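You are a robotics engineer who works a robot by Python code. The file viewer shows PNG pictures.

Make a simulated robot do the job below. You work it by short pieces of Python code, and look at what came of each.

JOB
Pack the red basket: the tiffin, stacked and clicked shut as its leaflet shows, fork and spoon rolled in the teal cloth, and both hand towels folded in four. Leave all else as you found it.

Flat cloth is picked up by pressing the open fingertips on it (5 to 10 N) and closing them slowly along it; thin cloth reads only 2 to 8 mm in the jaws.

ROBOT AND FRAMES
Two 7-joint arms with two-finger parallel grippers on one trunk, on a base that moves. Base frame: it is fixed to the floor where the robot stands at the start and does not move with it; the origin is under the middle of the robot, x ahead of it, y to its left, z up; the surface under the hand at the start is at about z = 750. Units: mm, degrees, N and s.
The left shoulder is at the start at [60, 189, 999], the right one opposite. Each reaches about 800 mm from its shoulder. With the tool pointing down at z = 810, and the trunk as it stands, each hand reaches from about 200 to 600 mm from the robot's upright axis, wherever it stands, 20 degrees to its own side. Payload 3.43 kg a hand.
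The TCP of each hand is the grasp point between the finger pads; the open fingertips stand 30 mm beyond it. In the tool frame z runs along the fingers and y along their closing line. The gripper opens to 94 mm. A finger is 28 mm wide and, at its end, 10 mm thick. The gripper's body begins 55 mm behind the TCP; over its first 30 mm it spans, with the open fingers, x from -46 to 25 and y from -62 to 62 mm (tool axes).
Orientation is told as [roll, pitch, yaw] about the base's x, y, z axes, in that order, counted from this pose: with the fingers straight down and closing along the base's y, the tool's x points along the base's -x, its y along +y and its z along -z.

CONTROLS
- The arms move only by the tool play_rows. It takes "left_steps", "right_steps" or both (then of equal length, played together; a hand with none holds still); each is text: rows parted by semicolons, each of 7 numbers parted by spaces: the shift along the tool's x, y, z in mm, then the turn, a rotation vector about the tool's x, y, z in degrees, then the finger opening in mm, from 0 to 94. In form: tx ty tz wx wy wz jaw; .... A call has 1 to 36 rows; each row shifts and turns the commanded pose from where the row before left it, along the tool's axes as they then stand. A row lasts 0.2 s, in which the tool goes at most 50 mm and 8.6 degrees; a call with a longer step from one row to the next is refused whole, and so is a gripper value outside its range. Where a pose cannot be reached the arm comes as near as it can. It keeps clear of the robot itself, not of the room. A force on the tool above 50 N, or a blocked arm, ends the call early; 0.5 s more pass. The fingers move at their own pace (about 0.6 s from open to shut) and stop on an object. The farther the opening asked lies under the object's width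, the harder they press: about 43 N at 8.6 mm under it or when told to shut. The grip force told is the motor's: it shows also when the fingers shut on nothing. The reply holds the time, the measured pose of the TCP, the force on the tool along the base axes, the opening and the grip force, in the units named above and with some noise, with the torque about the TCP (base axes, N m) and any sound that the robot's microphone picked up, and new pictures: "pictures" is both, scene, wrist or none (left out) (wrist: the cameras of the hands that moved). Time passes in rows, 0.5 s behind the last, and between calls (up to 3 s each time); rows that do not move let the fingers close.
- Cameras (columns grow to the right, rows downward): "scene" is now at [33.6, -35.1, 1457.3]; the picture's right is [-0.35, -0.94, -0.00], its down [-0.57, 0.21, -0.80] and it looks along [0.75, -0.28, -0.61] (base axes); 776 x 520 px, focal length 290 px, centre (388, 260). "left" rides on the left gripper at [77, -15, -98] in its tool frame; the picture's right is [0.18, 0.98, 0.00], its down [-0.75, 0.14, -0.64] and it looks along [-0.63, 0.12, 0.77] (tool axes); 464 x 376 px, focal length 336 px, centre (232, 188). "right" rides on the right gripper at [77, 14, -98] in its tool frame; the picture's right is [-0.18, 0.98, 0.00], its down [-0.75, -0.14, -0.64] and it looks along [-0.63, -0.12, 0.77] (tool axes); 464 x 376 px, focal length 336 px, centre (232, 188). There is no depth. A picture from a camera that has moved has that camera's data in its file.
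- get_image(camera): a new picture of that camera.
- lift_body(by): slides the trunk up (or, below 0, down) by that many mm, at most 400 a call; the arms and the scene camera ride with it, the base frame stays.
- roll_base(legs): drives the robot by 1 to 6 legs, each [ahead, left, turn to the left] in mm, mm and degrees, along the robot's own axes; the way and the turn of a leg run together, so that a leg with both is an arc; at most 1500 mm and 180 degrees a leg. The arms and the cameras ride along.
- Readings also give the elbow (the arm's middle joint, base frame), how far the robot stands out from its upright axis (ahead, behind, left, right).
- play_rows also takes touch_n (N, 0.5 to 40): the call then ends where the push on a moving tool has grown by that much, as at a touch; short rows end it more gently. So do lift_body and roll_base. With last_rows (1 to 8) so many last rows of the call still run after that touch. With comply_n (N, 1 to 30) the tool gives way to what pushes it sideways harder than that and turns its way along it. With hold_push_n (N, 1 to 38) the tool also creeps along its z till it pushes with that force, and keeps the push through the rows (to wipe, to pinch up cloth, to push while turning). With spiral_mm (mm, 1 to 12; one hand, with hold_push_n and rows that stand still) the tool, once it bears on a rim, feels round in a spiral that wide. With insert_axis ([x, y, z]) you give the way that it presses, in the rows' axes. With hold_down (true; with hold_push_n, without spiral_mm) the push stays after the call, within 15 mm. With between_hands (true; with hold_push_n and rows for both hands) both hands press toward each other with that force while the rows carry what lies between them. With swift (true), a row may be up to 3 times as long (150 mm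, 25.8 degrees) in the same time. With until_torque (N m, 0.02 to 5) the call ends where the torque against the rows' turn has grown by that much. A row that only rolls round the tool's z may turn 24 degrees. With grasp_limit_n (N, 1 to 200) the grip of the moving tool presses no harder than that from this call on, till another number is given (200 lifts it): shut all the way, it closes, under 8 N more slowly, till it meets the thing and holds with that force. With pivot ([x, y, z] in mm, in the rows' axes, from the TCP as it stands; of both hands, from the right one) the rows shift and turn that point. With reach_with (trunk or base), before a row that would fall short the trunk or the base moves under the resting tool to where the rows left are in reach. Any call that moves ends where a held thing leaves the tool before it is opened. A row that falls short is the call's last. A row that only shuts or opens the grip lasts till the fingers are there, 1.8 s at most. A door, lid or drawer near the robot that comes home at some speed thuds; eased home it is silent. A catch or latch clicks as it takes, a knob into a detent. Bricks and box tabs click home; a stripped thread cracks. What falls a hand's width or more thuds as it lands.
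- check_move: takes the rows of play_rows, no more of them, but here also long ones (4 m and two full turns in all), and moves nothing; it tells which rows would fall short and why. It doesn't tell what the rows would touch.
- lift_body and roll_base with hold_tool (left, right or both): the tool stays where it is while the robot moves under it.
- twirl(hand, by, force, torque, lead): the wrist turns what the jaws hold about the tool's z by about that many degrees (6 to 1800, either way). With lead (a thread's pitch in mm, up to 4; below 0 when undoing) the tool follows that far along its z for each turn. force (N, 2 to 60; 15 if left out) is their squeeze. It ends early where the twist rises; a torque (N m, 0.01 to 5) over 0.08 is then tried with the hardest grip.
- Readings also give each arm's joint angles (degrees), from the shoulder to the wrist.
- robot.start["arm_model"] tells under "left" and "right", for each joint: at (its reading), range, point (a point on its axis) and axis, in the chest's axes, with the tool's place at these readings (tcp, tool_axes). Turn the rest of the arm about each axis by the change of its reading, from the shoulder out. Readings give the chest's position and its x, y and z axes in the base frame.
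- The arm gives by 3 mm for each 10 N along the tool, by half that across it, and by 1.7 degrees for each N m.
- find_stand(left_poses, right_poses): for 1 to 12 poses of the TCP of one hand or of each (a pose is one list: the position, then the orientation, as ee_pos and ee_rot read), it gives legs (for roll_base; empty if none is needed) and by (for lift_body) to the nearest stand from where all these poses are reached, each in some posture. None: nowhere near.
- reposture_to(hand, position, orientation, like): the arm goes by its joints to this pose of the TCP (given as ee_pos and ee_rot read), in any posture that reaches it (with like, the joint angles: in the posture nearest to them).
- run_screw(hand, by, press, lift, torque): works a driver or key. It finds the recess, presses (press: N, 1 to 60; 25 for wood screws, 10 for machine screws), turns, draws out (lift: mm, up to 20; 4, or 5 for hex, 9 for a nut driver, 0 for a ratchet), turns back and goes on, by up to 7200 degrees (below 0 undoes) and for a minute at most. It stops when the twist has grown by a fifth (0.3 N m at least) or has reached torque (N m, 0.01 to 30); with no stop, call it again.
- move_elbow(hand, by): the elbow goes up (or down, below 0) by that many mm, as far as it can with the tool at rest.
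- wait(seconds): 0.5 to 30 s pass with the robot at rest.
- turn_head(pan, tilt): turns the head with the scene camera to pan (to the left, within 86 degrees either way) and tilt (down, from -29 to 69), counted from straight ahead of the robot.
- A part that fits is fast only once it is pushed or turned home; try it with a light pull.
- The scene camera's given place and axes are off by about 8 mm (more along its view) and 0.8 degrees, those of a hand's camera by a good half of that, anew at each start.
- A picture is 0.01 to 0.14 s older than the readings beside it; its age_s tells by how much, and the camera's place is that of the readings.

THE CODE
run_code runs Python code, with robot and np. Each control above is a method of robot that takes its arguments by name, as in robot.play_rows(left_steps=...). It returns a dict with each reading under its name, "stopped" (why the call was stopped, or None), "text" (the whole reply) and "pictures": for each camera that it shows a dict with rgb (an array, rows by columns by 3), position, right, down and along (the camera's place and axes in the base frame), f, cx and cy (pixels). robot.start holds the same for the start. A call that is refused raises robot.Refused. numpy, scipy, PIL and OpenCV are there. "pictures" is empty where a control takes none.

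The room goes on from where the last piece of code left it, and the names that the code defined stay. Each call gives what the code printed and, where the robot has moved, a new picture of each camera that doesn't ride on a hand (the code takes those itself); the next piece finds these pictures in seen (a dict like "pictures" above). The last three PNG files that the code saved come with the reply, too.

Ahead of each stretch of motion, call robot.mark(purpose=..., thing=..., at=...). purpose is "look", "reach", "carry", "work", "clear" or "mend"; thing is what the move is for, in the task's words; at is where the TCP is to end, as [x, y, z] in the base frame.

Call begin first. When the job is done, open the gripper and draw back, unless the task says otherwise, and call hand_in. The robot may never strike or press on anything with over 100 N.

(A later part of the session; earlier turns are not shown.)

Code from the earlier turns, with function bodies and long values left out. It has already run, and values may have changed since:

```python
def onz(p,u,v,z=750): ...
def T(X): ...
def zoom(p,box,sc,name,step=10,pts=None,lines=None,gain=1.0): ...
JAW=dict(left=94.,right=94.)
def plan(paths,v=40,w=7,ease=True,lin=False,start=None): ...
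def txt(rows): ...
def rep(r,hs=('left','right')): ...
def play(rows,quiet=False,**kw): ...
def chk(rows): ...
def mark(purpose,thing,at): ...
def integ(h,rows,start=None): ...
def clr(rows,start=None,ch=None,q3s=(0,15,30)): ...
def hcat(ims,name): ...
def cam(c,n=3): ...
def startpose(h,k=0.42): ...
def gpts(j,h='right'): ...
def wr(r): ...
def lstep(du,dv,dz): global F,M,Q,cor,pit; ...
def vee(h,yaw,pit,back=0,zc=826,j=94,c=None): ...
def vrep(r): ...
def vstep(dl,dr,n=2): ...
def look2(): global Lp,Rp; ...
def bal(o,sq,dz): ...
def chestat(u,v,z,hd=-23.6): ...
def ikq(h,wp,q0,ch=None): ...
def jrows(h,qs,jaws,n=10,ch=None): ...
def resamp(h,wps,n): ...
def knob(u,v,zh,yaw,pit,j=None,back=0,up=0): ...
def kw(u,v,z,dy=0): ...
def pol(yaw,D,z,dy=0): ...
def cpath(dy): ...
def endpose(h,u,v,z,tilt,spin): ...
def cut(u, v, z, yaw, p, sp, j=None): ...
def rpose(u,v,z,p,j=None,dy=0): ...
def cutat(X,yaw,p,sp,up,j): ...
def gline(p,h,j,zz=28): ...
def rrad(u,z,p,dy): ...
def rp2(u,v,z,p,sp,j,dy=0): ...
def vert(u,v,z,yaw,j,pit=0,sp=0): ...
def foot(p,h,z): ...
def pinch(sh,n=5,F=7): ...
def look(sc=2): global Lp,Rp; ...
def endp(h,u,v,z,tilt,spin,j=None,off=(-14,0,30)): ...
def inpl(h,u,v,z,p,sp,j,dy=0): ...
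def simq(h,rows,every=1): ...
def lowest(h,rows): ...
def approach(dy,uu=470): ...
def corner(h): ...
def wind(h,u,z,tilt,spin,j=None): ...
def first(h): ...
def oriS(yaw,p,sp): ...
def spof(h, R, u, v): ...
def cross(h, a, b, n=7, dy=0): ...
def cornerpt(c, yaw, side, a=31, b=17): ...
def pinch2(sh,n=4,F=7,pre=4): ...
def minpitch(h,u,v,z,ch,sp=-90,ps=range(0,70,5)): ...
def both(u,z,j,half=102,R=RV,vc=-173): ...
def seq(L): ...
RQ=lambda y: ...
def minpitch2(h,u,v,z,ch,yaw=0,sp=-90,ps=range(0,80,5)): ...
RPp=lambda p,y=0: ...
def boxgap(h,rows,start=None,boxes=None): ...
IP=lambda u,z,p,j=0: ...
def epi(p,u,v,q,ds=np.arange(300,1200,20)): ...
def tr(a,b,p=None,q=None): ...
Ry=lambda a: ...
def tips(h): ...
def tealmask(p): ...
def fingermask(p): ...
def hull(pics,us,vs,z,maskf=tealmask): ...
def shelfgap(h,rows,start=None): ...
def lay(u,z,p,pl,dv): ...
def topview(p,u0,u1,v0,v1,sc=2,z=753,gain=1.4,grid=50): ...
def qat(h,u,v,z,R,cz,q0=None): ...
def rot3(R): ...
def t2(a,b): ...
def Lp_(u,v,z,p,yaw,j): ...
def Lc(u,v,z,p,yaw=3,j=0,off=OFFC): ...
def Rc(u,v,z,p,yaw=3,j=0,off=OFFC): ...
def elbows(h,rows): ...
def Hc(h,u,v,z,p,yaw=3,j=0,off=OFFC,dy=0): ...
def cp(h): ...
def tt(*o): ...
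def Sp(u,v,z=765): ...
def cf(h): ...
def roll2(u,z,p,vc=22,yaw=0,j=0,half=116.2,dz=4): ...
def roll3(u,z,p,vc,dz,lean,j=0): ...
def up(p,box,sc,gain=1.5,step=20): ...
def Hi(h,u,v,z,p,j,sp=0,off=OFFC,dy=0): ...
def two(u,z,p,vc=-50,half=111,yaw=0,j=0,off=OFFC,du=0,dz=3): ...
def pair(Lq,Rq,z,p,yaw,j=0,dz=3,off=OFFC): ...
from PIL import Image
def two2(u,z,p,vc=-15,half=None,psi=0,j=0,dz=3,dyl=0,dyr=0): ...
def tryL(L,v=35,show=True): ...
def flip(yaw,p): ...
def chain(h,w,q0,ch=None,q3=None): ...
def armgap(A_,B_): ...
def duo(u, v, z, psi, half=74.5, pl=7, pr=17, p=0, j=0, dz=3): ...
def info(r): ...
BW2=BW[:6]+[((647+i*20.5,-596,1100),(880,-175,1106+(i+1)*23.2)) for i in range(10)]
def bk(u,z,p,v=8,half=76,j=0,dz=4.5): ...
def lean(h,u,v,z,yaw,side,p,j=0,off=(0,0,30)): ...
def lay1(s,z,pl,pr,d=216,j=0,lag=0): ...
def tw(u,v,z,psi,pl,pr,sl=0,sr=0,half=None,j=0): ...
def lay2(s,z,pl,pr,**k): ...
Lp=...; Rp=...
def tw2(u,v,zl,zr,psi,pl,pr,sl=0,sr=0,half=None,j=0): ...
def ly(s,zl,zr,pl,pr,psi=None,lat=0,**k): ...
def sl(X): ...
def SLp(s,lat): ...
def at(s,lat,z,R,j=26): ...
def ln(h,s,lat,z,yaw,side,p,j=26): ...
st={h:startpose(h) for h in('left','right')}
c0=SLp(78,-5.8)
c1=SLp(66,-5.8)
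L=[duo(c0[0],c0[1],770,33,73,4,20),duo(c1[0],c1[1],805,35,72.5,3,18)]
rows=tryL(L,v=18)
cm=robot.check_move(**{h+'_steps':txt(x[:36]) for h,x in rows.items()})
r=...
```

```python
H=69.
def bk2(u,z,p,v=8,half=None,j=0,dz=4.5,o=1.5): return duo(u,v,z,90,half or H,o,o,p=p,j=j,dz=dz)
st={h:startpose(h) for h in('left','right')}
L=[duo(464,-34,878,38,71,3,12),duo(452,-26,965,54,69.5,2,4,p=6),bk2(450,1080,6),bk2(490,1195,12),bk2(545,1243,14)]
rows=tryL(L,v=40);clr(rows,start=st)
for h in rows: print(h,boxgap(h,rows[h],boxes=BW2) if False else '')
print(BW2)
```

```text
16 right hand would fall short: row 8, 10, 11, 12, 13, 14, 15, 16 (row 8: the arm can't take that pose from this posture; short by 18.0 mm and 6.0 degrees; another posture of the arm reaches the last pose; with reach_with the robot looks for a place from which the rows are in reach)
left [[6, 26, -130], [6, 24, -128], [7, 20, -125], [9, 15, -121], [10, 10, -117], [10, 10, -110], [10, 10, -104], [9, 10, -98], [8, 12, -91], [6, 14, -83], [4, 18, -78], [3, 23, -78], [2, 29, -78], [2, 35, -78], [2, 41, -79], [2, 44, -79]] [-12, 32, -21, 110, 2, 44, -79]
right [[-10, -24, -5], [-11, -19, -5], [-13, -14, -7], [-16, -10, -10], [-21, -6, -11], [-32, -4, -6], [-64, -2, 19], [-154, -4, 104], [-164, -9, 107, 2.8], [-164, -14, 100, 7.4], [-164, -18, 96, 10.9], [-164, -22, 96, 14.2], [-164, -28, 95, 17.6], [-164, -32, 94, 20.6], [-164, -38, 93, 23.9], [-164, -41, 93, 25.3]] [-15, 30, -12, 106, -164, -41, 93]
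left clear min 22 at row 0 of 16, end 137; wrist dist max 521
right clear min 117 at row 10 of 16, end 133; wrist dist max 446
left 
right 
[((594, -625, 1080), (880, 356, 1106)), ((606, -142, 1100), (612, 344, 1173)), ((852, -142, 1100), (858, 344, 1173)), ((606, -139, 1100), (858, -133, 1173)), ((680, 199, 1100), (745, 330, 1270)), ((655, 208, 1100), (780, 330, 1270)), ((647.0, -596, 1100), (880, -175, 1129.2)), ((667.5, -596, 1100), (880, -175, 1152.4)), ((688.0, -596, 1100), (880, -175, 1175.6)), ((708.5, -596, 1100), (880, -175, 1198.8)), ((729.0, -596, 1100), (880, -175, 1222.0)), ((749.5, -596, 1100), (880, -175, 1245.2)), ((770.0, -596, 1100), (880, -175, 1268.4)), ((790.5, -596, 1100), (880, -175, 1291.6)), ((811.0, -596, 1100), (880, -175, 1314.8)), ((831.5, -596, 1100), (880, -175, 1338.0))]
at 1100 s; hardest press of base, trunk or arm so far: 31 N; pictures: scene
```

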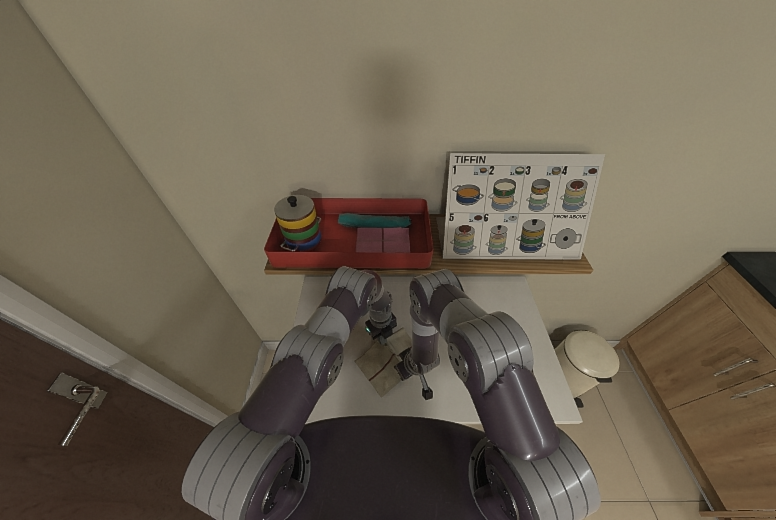

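```python
def duo2(u,v,z,psi,half,pl,pr,ql,qr,j=0,dz=3):
    return {'left':duo(u,v,z,psi,half,pl,pr,p=ql,j=j,dz=dz)['left'],'right':duo(u,v,z,psi,half,pl,pr,p=qr,j=j,dz=dz)['right']}
L=[duo2(462,-34,878,38,71,3,4,1,9),duo2(452,-26,965,54,69.5,3,0,5,5),duo2(450,8,1080,90,H,2,0,6,5,dz=4.5),bk2(490,1195,12),bk2(545,1243,14)]
rows=tryL(L,v=40);clr(rows,start=st)
for h in rows: boxgap(h,rows[h],boxes=BW2)
```

```text
16 every row is in reach
left [[6, 25, -130], [7, 22, -129], [8, 19, -126], [11, 15, -123], [13, 13, -120], [13, 12, -114], [13, 12, -109], [13, 11, -102], [11, 12, -95], [8, 14, -86], [6, 17, -80], [4, 23, -79], [3, 29, -78], [2, 35, -78], [2, 41, -79], [2, 44, -79]] [-12, 32, -21, 110, 2, 44, -79]
right [[-8, -25, -6], [-5, -21, -10], [-4, -14, -14], [-6, -6, -18], [-2, 1, -28], [-1, 5, -36], [-1, 9, -42], [-1, 12, -48], [-1, 16, -55], [0, 20, -62], [0, 24, -66], [1, 28, -67], [2, 32, -69], [2, 36, -70], [2, 42, -71], [2, 45, -72]] [-19, 23, 4, 94, 2, 45, -72]
left clear min 23 at row 0 of 16, end 137; wrist dist max 519
right clear min 115 at row 10 of 16, end 133; wrist dist max 446
left gap to walls [121, 83, 51, 43, 61, 68, 76, 85, 94, 100, 104, 111, 113, 102, 92, 91]
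right gap to walls [196, 176, 153, 134, 121, 116, 111, 108, 105, 102, 98, 104, 112, 100, 89, 87]
at 1100 s; hardest press of base, trunk or arm so far: 31 N; pictures: scene
```

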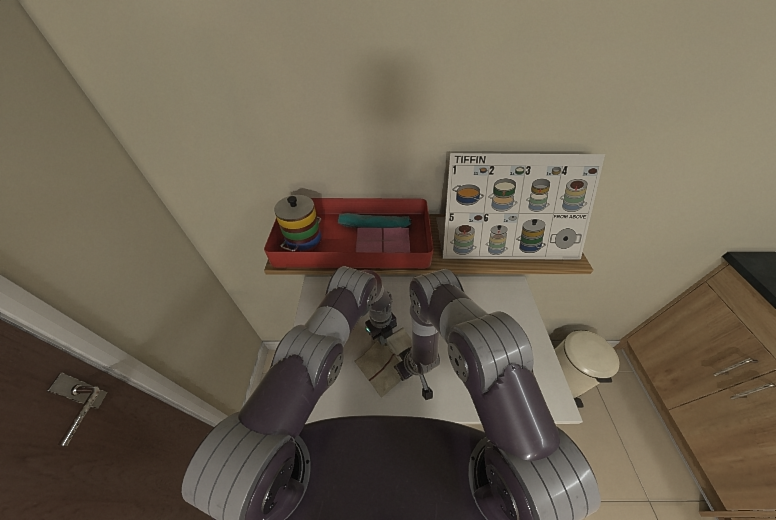

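```python
ok=True
for h in rows:
    g=[]
    for (P,R),row in zip(integ(h,rows[h]),rows[h]):
        Q=T(P+gpts(12,h)@R.T);lo,hi=BW2[0]
        g.append(int(np.linalg.norm(np.maximum(0,np.maximum(np.array(lo)-Q,Q-np.array(hi))),axis=1).min()))
    print(h,g);ok&=min(g)>15
if ok:
    mark('carry','beige hand towel, folded in four, to the red basket',(540,8,1272))
    r=play(rows)
    S=cam('scene',3)
    zoom(S,(260,160,520,380),4,'b.png',step=20,gain=1.3)
    look()
```

```text
left [100, 63, 28, 30, 48, 55, 64, 75, 88, 105, 124, 122, 126, 135, 143, 148]
right [179, 155, 134, 118, 107, 102, 99, 97, 98, 105, 117, 118, 122, 131, 139, 144]
left uvz [ 536.1   68.8 1277.2] rot [ 13.7  -4.2 -90.5] F [ 0.6 -0.5 -0.4] Tq [0.01, 0.11, -0.07] gap 1.7 grip 43.4 q [-12.1, 28.1, -13.6, 108.0, 1.8, 43.1, -78.9] elb [ 243.1  135.5 1593.9]
right uvz [ 538.1  -52.5 1273.1] rot [-13.2  -6.   90.9] F [-0.3  1.  -0.1] Tq [-0.06, -0.03, -0.07] gap 2.6 grip 38.3 q [-19.4, 31.1, -12.6, 102.9, 2.0, 44.0, -72.2] elb [ 252.8 -156.8 1583.9]
  >> left joints allow a turn about the tool's z of: [90.0, -250.0]
  >> right joints allow a turn about the tool's z of: [240.0, -100.0]
  >> hardest press of base, trunk or arm so far: 31 N
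  >> stops so far: 3, the hardest at 79 N
at 1106 s; hardest press of base, trunk or arm so far: 31 N; pictures: scene, b.png, a.png
```

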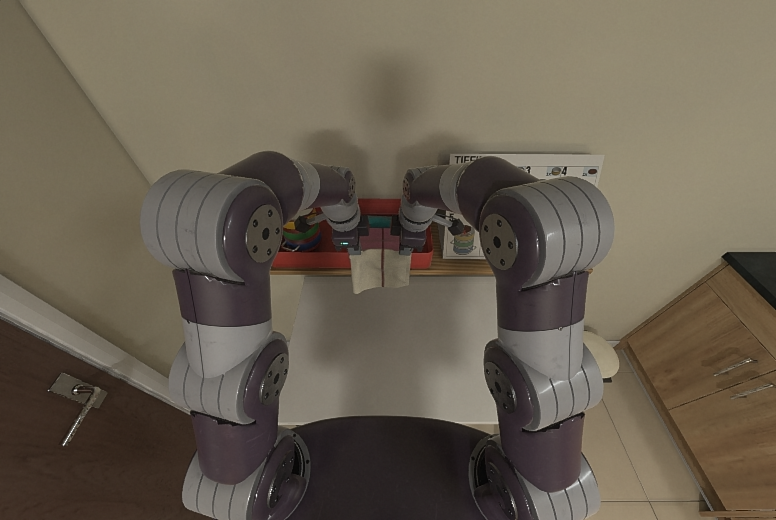

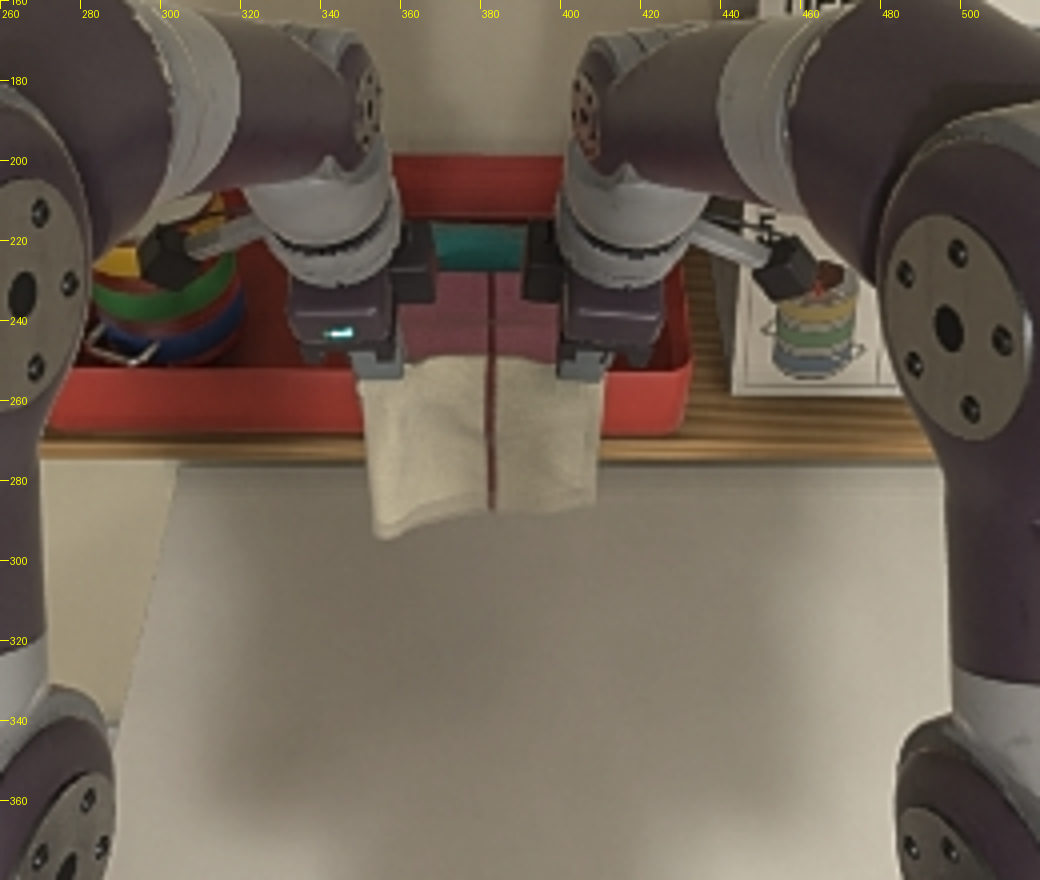

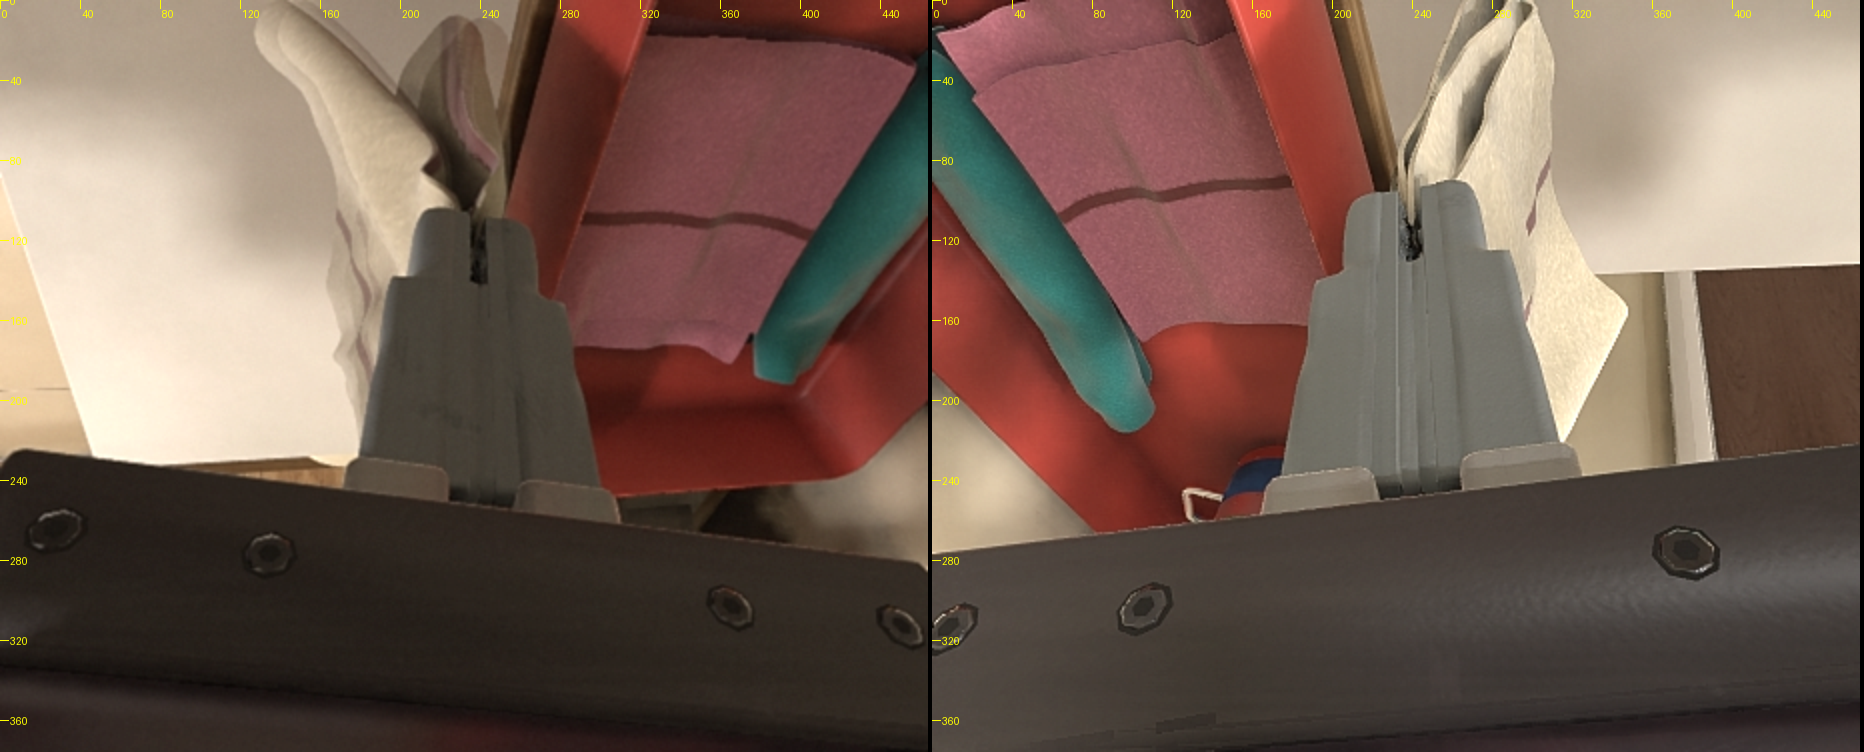

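```python
st={h:startpose(h) for h in('left','right')}
L=[bk2(572,1237,14),bk2(600,1215,14),bk2(636,1202,16),bk2(659,1175,14),bk2(675,1150,14),bk2(708,1137,18),bk2(747,1132,23)]
rows=tryL(L,v=20);clr(rows,start=st)
for h in rows: boxgap(h,rows[h],boxes=BW2);elbows(h,rows[h])
```

```text
13 every row is in reach
left [[2, 44, -79], [2, 45, -80], [2, 45, -80], [2, 44, -80], [2, 44, -81], [2, 45, -81], [2, 47, -81], [2, 48, -81], [2, 47, -82], [2, 46, -82], [2, 45, -82], [2, 44, -83], [2, 44, -83]] [-8, 70, -16, 58, 2, 44, -83]
right [[2, 45, -73], [2, 46, -73], [2, 46, -74], [2, 46, -74], [2, 46, -75], [2, 47, -75], [2, 49, -76], [2, 50, -76], [2, 50, -76], [2, 48, -77], [2, 48, -77], [2, 47, -77], [2, 48, -78]] [-14, 74, -16, 50, 2, 48, -78]
left clear min 1 at row 12 of 13, end 1; wrist dist max 564
right clear min -3 at row 12 of 13, end -3; wrist dist max 575
left gap to walls [85, 74, 58, 43, 34, 30, 29, 32, 35, 28, 25, 22, 22]
left elbow,wrist [[255, 135, 1588, 498, 83, 1475], [302, 129, 1555, 547, 81, 1446], [345, 125, 1512, 596, 81, 1415], [377, 123, 1466, 629, 81, 1371], [396, 123, 1426, 656, 84, 1353]] [396, 123, 1426, 656, 84, 1353]
right gap to walls [81, 69, 54, 39, 30, 26, 27, 30, 36, 30, 28, 31, 23]
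right elbow,wrist [[264, -154, 1579, 501, -73, 1471], [308, -146, 1545, 549, -72, 1441], [349, -140, 1499, 597, -70, 1411], [379, -137, 1450, 630, -71, 1367], [398, -138, 1404, 657, -76, 1349]] [398, -138, 1404, 657, -76, 1349]
at 1106 s; hardest press of base, trunk or arm so far: 31 N; pictures: scene
```

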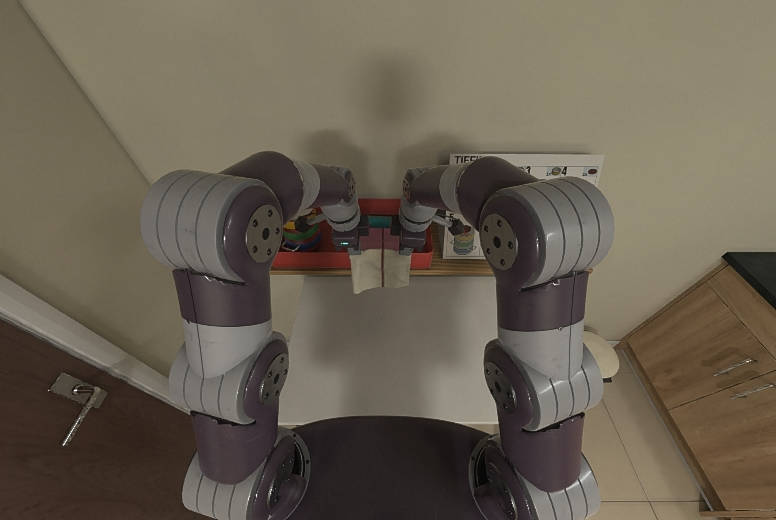

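```python
mark('carry','beige hand towel, folded in four, into the red basket',(736,8,1160))
r=play(rows)
S=cam('scene',3)
zoom(S,(280,160,480,320),5,'b.png',step=20,gain=1.3)
look()
for h in('left','right'): print(h,cp(h).round(1))
```

```text
left uvz [ 735.5   67.2 1165.2] rot [ 23.   -4.5 -91.1] F [ 0.3 -1.3 -0.2] Tq [0.11, 0.1, 0.02] gap 1.7 grip 43.3 q [-8.4, 68.5, -13.8, 58.3, 1.7, 43.4, -82.6] elb [ 392.8  122.5 1430. ]
right uvz [ 736.1  -52.1 1161.3] rot [-22.8  -6.5  91.7] F [-0.8  1.   0. ] Tq [-0.09, -0.04, -0.07] gap 2.6 grip 38.4 q [-13.8, 72.7, -13.6, 50.1, 1.6, 47.1, -77.6] elb [ 394.6 -138.6 1408. ]
  >> left joints allow a turn about the tool's z of: [90.0, -250.0]
  >> right joints allow a turn about the tool's z of: [250.0, -90.0]
  >> hardest press of base, trunk or arm so far: 31 N
  >> stops so far: 3, the hardest at 79 N
left [ 747.4   76.8 1136.7]
right [ 748.   -60.5 1132.5]
at 1109 s; hardest press of base, trunk or arm so far: 31 N; pictures: scene, b.png, a.png
```

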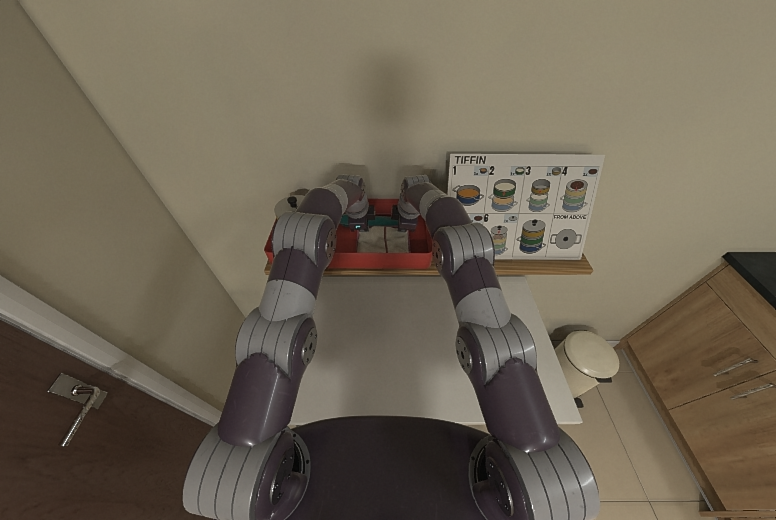

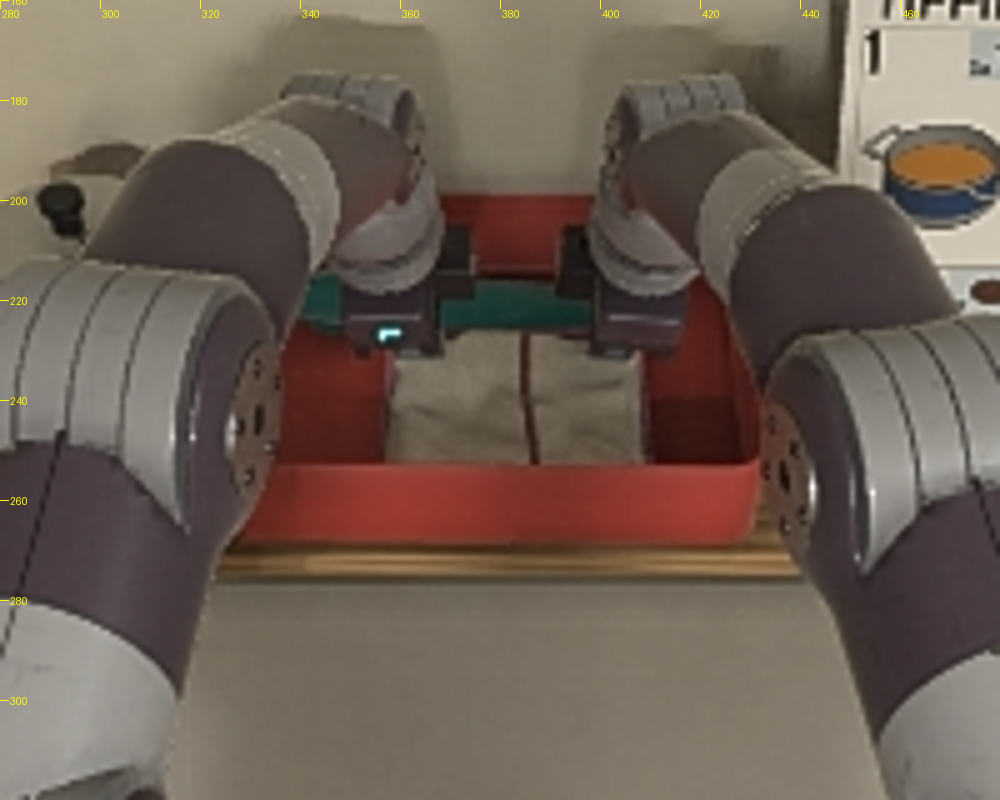

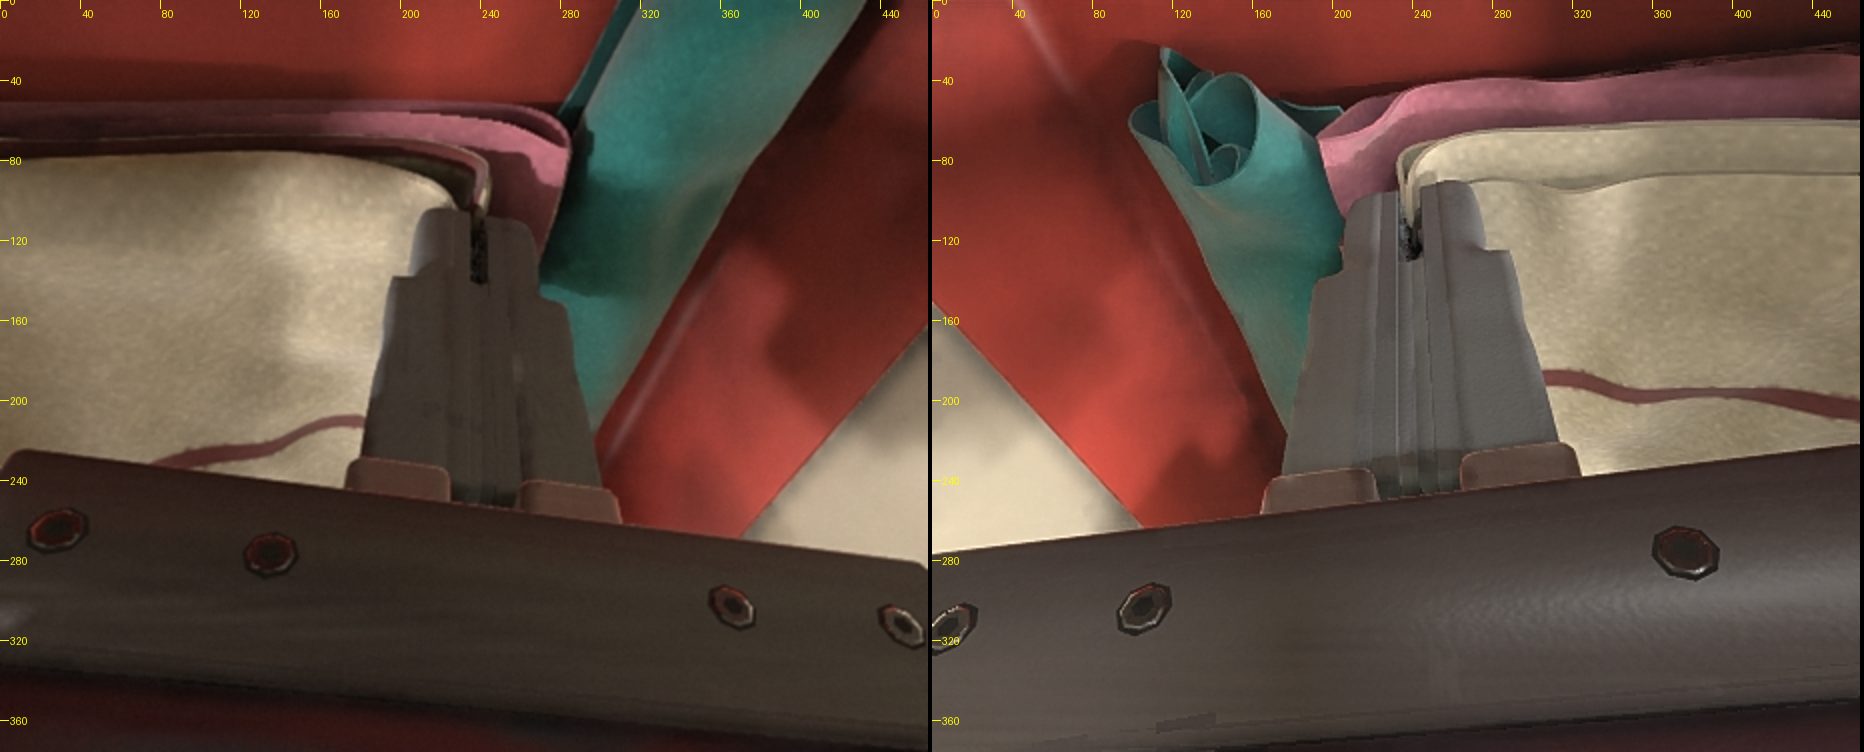

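```python
st={h:startpose(h) for h in('left','right')}
rel={h:[[0]*6+[16]]*3 for h in('left','right')}
J0=dict(JAW);JAW['left']=JAW['right']=16
L=[bk2(740,1165,21,j=17),bk2(700,1212,17,j=22),bk2(660,1240,15,j=30)]
mv=plan(seq(L),v=30,start=st);JAW.update(J0)
rows={h:rel[h]+mv[h] for h in rel}
c=chk(rows)
for h in rows: boxgap(h,rows[h],boxes=BW2)
if 'every row' in c['text']:
    mark('clear','beige hand towel in the red basket',(652,8,1270))
    r=play(rows,grasp_limit_n=200)
    S=cam('scene',3)
    zoom(S,(280,160,480,320),5,'b.png',step=20,gain=1.3)
    look()
```

```text
9 rows: left hand would fall short: row 7 (row 7: joint 6 at its end (1 is at the shoulder); short by 29.0 mm and 2.0 degrees; the last pose is in reach with the trunk moved by 50.0 mm; with reach_with the robot looks for a place from which the rows are in reach)
right hand would fall short: row 5, 6 (row 5: joint 6 at its end (1 is at the shoulder); short by 9.0 mm and 1.0 degrees; the last pose is in reach with the trunk moved by 50.0 mm; with reach_with the robot looks for a place from which the rows are in reach)
left gap to walls [22, 22, 22, 25, 27, 41, 61, 70, 70]
right gap to walls [23, 23, 23, 32, 54, 72, 74, 66, 66]
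at 1109 s; hardest press of base, trunk or arm so far: 31 N; pictures: scene
```

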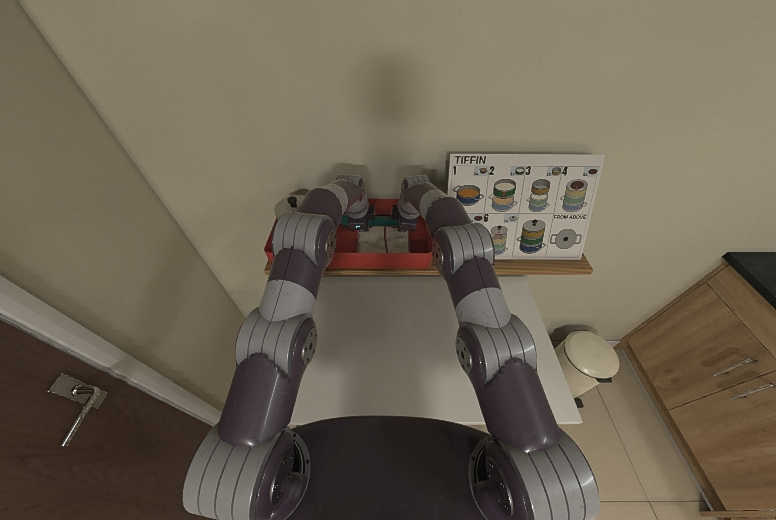

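```python
J0=dict(JAW);JAW['left']=JAW['right']=16
L=[bk2(738,1165,24,j=17),bk2(700,1212,23,j=22),bk2(660,1240,21,j=30)]
mv=plan(seq(L),v=30,start=st);JAW.update(J0)
rows={h:rel[h]+mv[h] for h in rel}
c=chk(rows)
for h in rows: boxgap(h,rows[h],boxes=BW2);simq(h,rows[h])
if 'every row' in c['text']:
    mark('clear','beige hand towel in the red basket',(650,8,1268))
    r=play(rows,grasp_limit_n=200)
    S=cam('scene',3)
    zoom(S,(280,160,480,320),5,'b.png',step=20,gain=1.3)
    look()
```

```text
9 rows: every row is in reach
left gap to walls [22, 22, 22, 24, 25, 39, 58, 69, 68]
left [[2, 44, -82], [2, 44, -82], [2, 44, -82], [2, 44, -83], [2, 44, -83], [2, 44, -82], [2, 44, -82], [2, 45, -82], [2, 45, -81]] [-10, 44, -14, 84, 2, 45, -81]
right gap to walls [23, 23, 23, 33, 58, 72, 73, 65, 64]
right [[2, 47, -78], [2, 47, -78], [2, 47, -78], [2, 47, -78], [2, 46, -77], [2, 46, -77], [2, 46, -77], [2, 46, -76], [2, 46, -76]] [-16, 47, -13, 79, 2, 46, -76]
left uvz [ 649.2   67.9 1273.5] rot [ 20.7  -4.8 -91.3] F [ 0.6 -0.8 -0.3] Tq [0.08, 0.09, 0.02] gap 30.7 grip 0.1 q [-9.6, 43.5, -12.8, 82.7, 2.0, 45.3, -81.8] elb [ 315.8  129.2 1543. ]
right uvz [ 649.6  -52.2 1269.2] rot [-20.1  -6.6  91.3] F [-0.2  0.5  0. ] Tq [-0.06, -0.01, -0.03] gap 30.7 grip 0.1 q [-15.9, 46.5, -12.2, 77.4, 1.4, 47.1, -75.2] elb [ 322.  -147.3 1530.1]
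  >> left joints allow a turn about the tool's z of: [90.0, -250.0]
  >> right joints allow a turn about the tool's z of: [240.0, -90.0]
  >> hardest press of base, trunk or arm so far: 31 N
  >> stops so far: 3, the hardest at 79 N
at 1112 s; hardest press of base, trunk or arm so far: 31 N; pictures: scene, b.png, a.png
```

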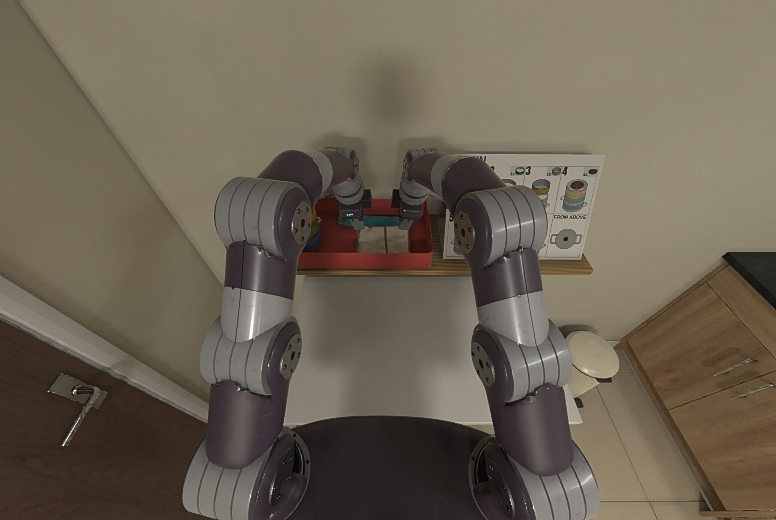

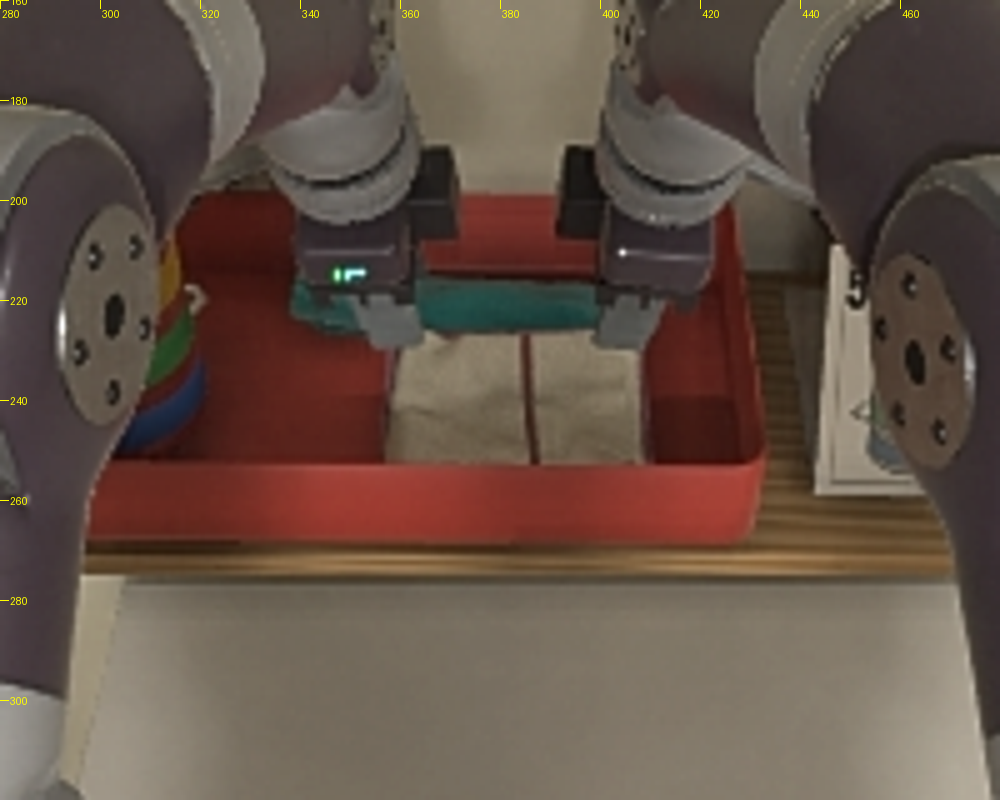

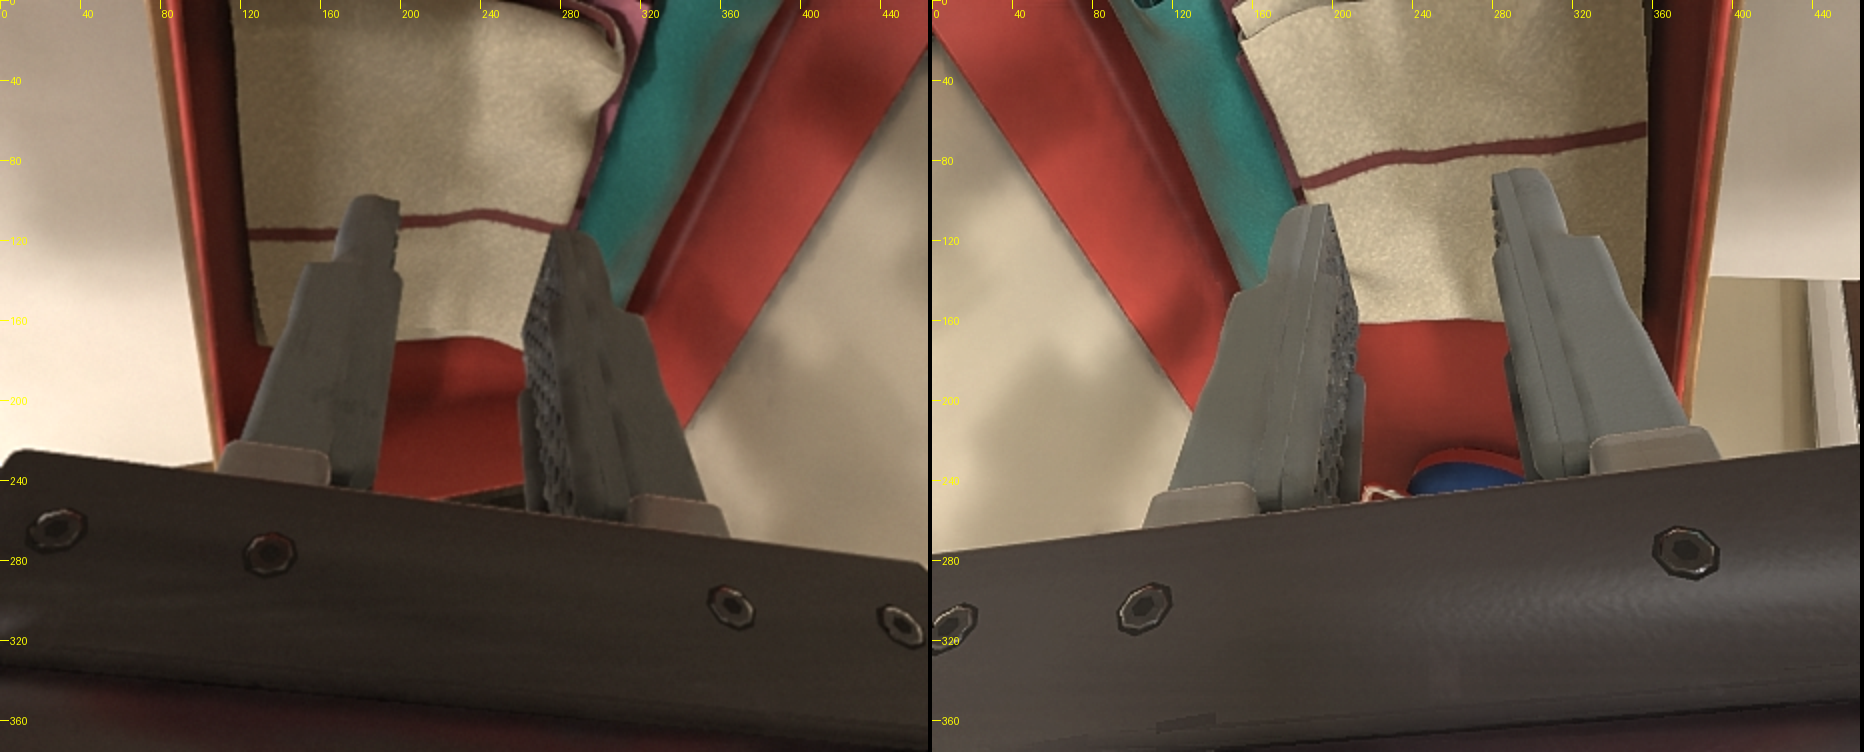

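```python
for n,p in [('near-left',(117,0)),('near-mid',(124,117)),('near-right',(129,172)),('far-left',(311,35)),('far-mid',(285,114))]: print('L',n,T(onz(Lp,*p,1124)).round(0))
for n,p in [('near',(357,65)),('near-left',(355,160)),('far-right',(153,18)),('far-mid',(185,94)),('left edge',(260,160))]: print('R',n,T(onz(Rp,*p,1124)).round(0))
st={h:startpose(h) for h in('left','right')}
L=[duo(590,8,1240,90,78,1,1,p=17,j=60,dz=4),duo(480,0,1180,86,105,0,0,p=10,j=90,dz=4),duo(440,-10,1050,80,135,0,0,p=3,j=90,dz=4),duo(440,-15,915,75,150,0,0,p=0,j=90,dz=4)]
rows=tryL(L,v=45);clr(rows,start=st)
for h in rows:
    boxgap(h,rows[h],boxes=BW2);g=[]
    for (P,R),row in zip(integ(h,rows[h]),rows[h]):
        Q=T(P+gpts(max(12,row[6]),h)@R.T);lo,hi=BW2[0]
        g.append(int(np.linalg.norm(np.maximum(0,np.maximum(np.array(lo)-Q,Q-np.array(hi))),axis=1).min()))
    print(h,'shelf',g)
```

```text
L near-left [ 624.   76. 1124.]
L near-mid [ 625.   -9. 1124.]
L near-right [ 628.  -68. 1124.]
L far-left [ 769.   63. 1124.]
L far-mid [ 771.  -11. 1124.]
R near [ 624.   -8. 1124.]
R near-left [ 620.   79. 1124.]
R far-right [ 768.  -48. 1124.]
R far-mid [ 763.   16. 1124.]
R left edge [ 706.   88. 1124.]
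12 every row is in reach
left [[2, 44, -81], [1, 42, -80], [0, 40, -81], [0, 36, -81], [-1, 32, -82], [0, 28, -85], [0, 23, -87], [0, 18, -90], [0, 14, -92], [0, 11, -94], [0, 10, -96], [0, 10, -97]] [-7, 60, 7, 102, 0, 10, -97]
right [[1, 46, -75], [1, 44, -74], [0, 41, -72], [0, 36, -69], [-1, 31, -68], [-1, 26, -67], [0, 19, -66], [0, 13, -66], [0, 7, -65], [0, 2, -65], [-1, -2, -64], [-1, -3, -63]] [-12, 55, 15, 113, -1, -3, -63]
left clear min 75 at row 11 of 12, end 75; wrist dist max 490
right clear min 100 at row 0 of 12, end 147; wrist dist max 504
left gap to walls [62, 74, 74, 68, 69, 75, 81, 84, 82, 78, 79, 86]
left shelf [129, 132, 138, 122, 104, 85, 73, 72, 70, 65, 60, 66]
right gap to walls [57, 71, 70, 69, 80, 97, 113, 121, 125, 129, 137, 145]
right shelf [124, 128, 134, 119, 108, 101, 104, 113, 113, 117, 120, 126]
at 1112 s; hardest press of base, trunk or arm so far: 31 N; pictures: scene
```

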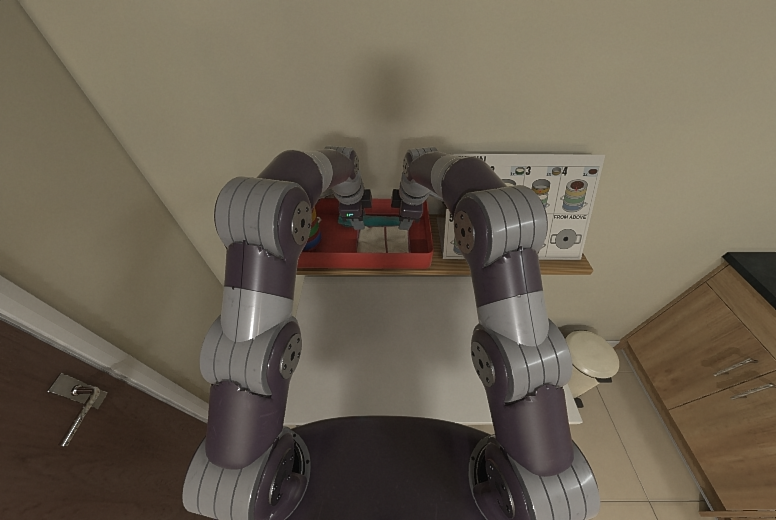

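```python
L[-1]=duo(440,-15,870,75,150,0,0,p=0,j=90,dz=4)
rows=tryL(L,v=45,show=False);clr(rows,start=st)
cm=robot.check_move(**{h+'_steps':txt(x[:36]) for h,x in rows.items()})
if 'every row' in cm['text']:
    mark('clear','the packed red basket',(440,-15,900))
    r=play(rows)
    S=cam('scene',5)
    zoom(S,(250,140,620,290),5,'b.png',step=20,gain=1.35)
    Image.fromarray(robot.start['pictures']['scene']['rgb']).resize((1552,1040),Image.BICUBIC).save('c.png')
```

```text
13 every row is in reach
left clear min 76 at row 12 of 13, end 76; wrist dist max 490
right clear min 100 at row 0 of 13, end 146; wrist dist max 504
left uvz [477.1 117.3 903.4] rot [   0.2   -0.1 -104.8] F [ 0.3  0.  -0.2] Tq [-0.01, 0.06, -0.03] gap 89.8 grip 0.1 q [-7.3, 69.4, 5.2, 98.2, 1.0, 6.9, -98.3] elb [ 406.5  126.3 1373.8]
right uvz [ 404.9 -149.3  899.2] rot [-0.3 -0.3 74.8] F [-0.5  0.6 -0.3] Tq [-0.08, -0.05, -0.01] gap 89.8 grip 0.0 q [-11.5, 58.4, 24.3, 101.8, -0.9, -5.1, -62.6] elb [ 388.4 -152.2 1377.9]
  >> left joints allow a turn about the tool's z of: [80.0, -270.0]
  >> right joints allow a turn about the tool's z of: [360.0, -110.0]
  >> hardest press of base, trunk or arm so far: 31 N
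  >> stops so far: 3, the hardest at 79 N
at 1116 s; hardest press of base, trunk or arm so far: 31 N; pictures: scene, b.png, c.png
```

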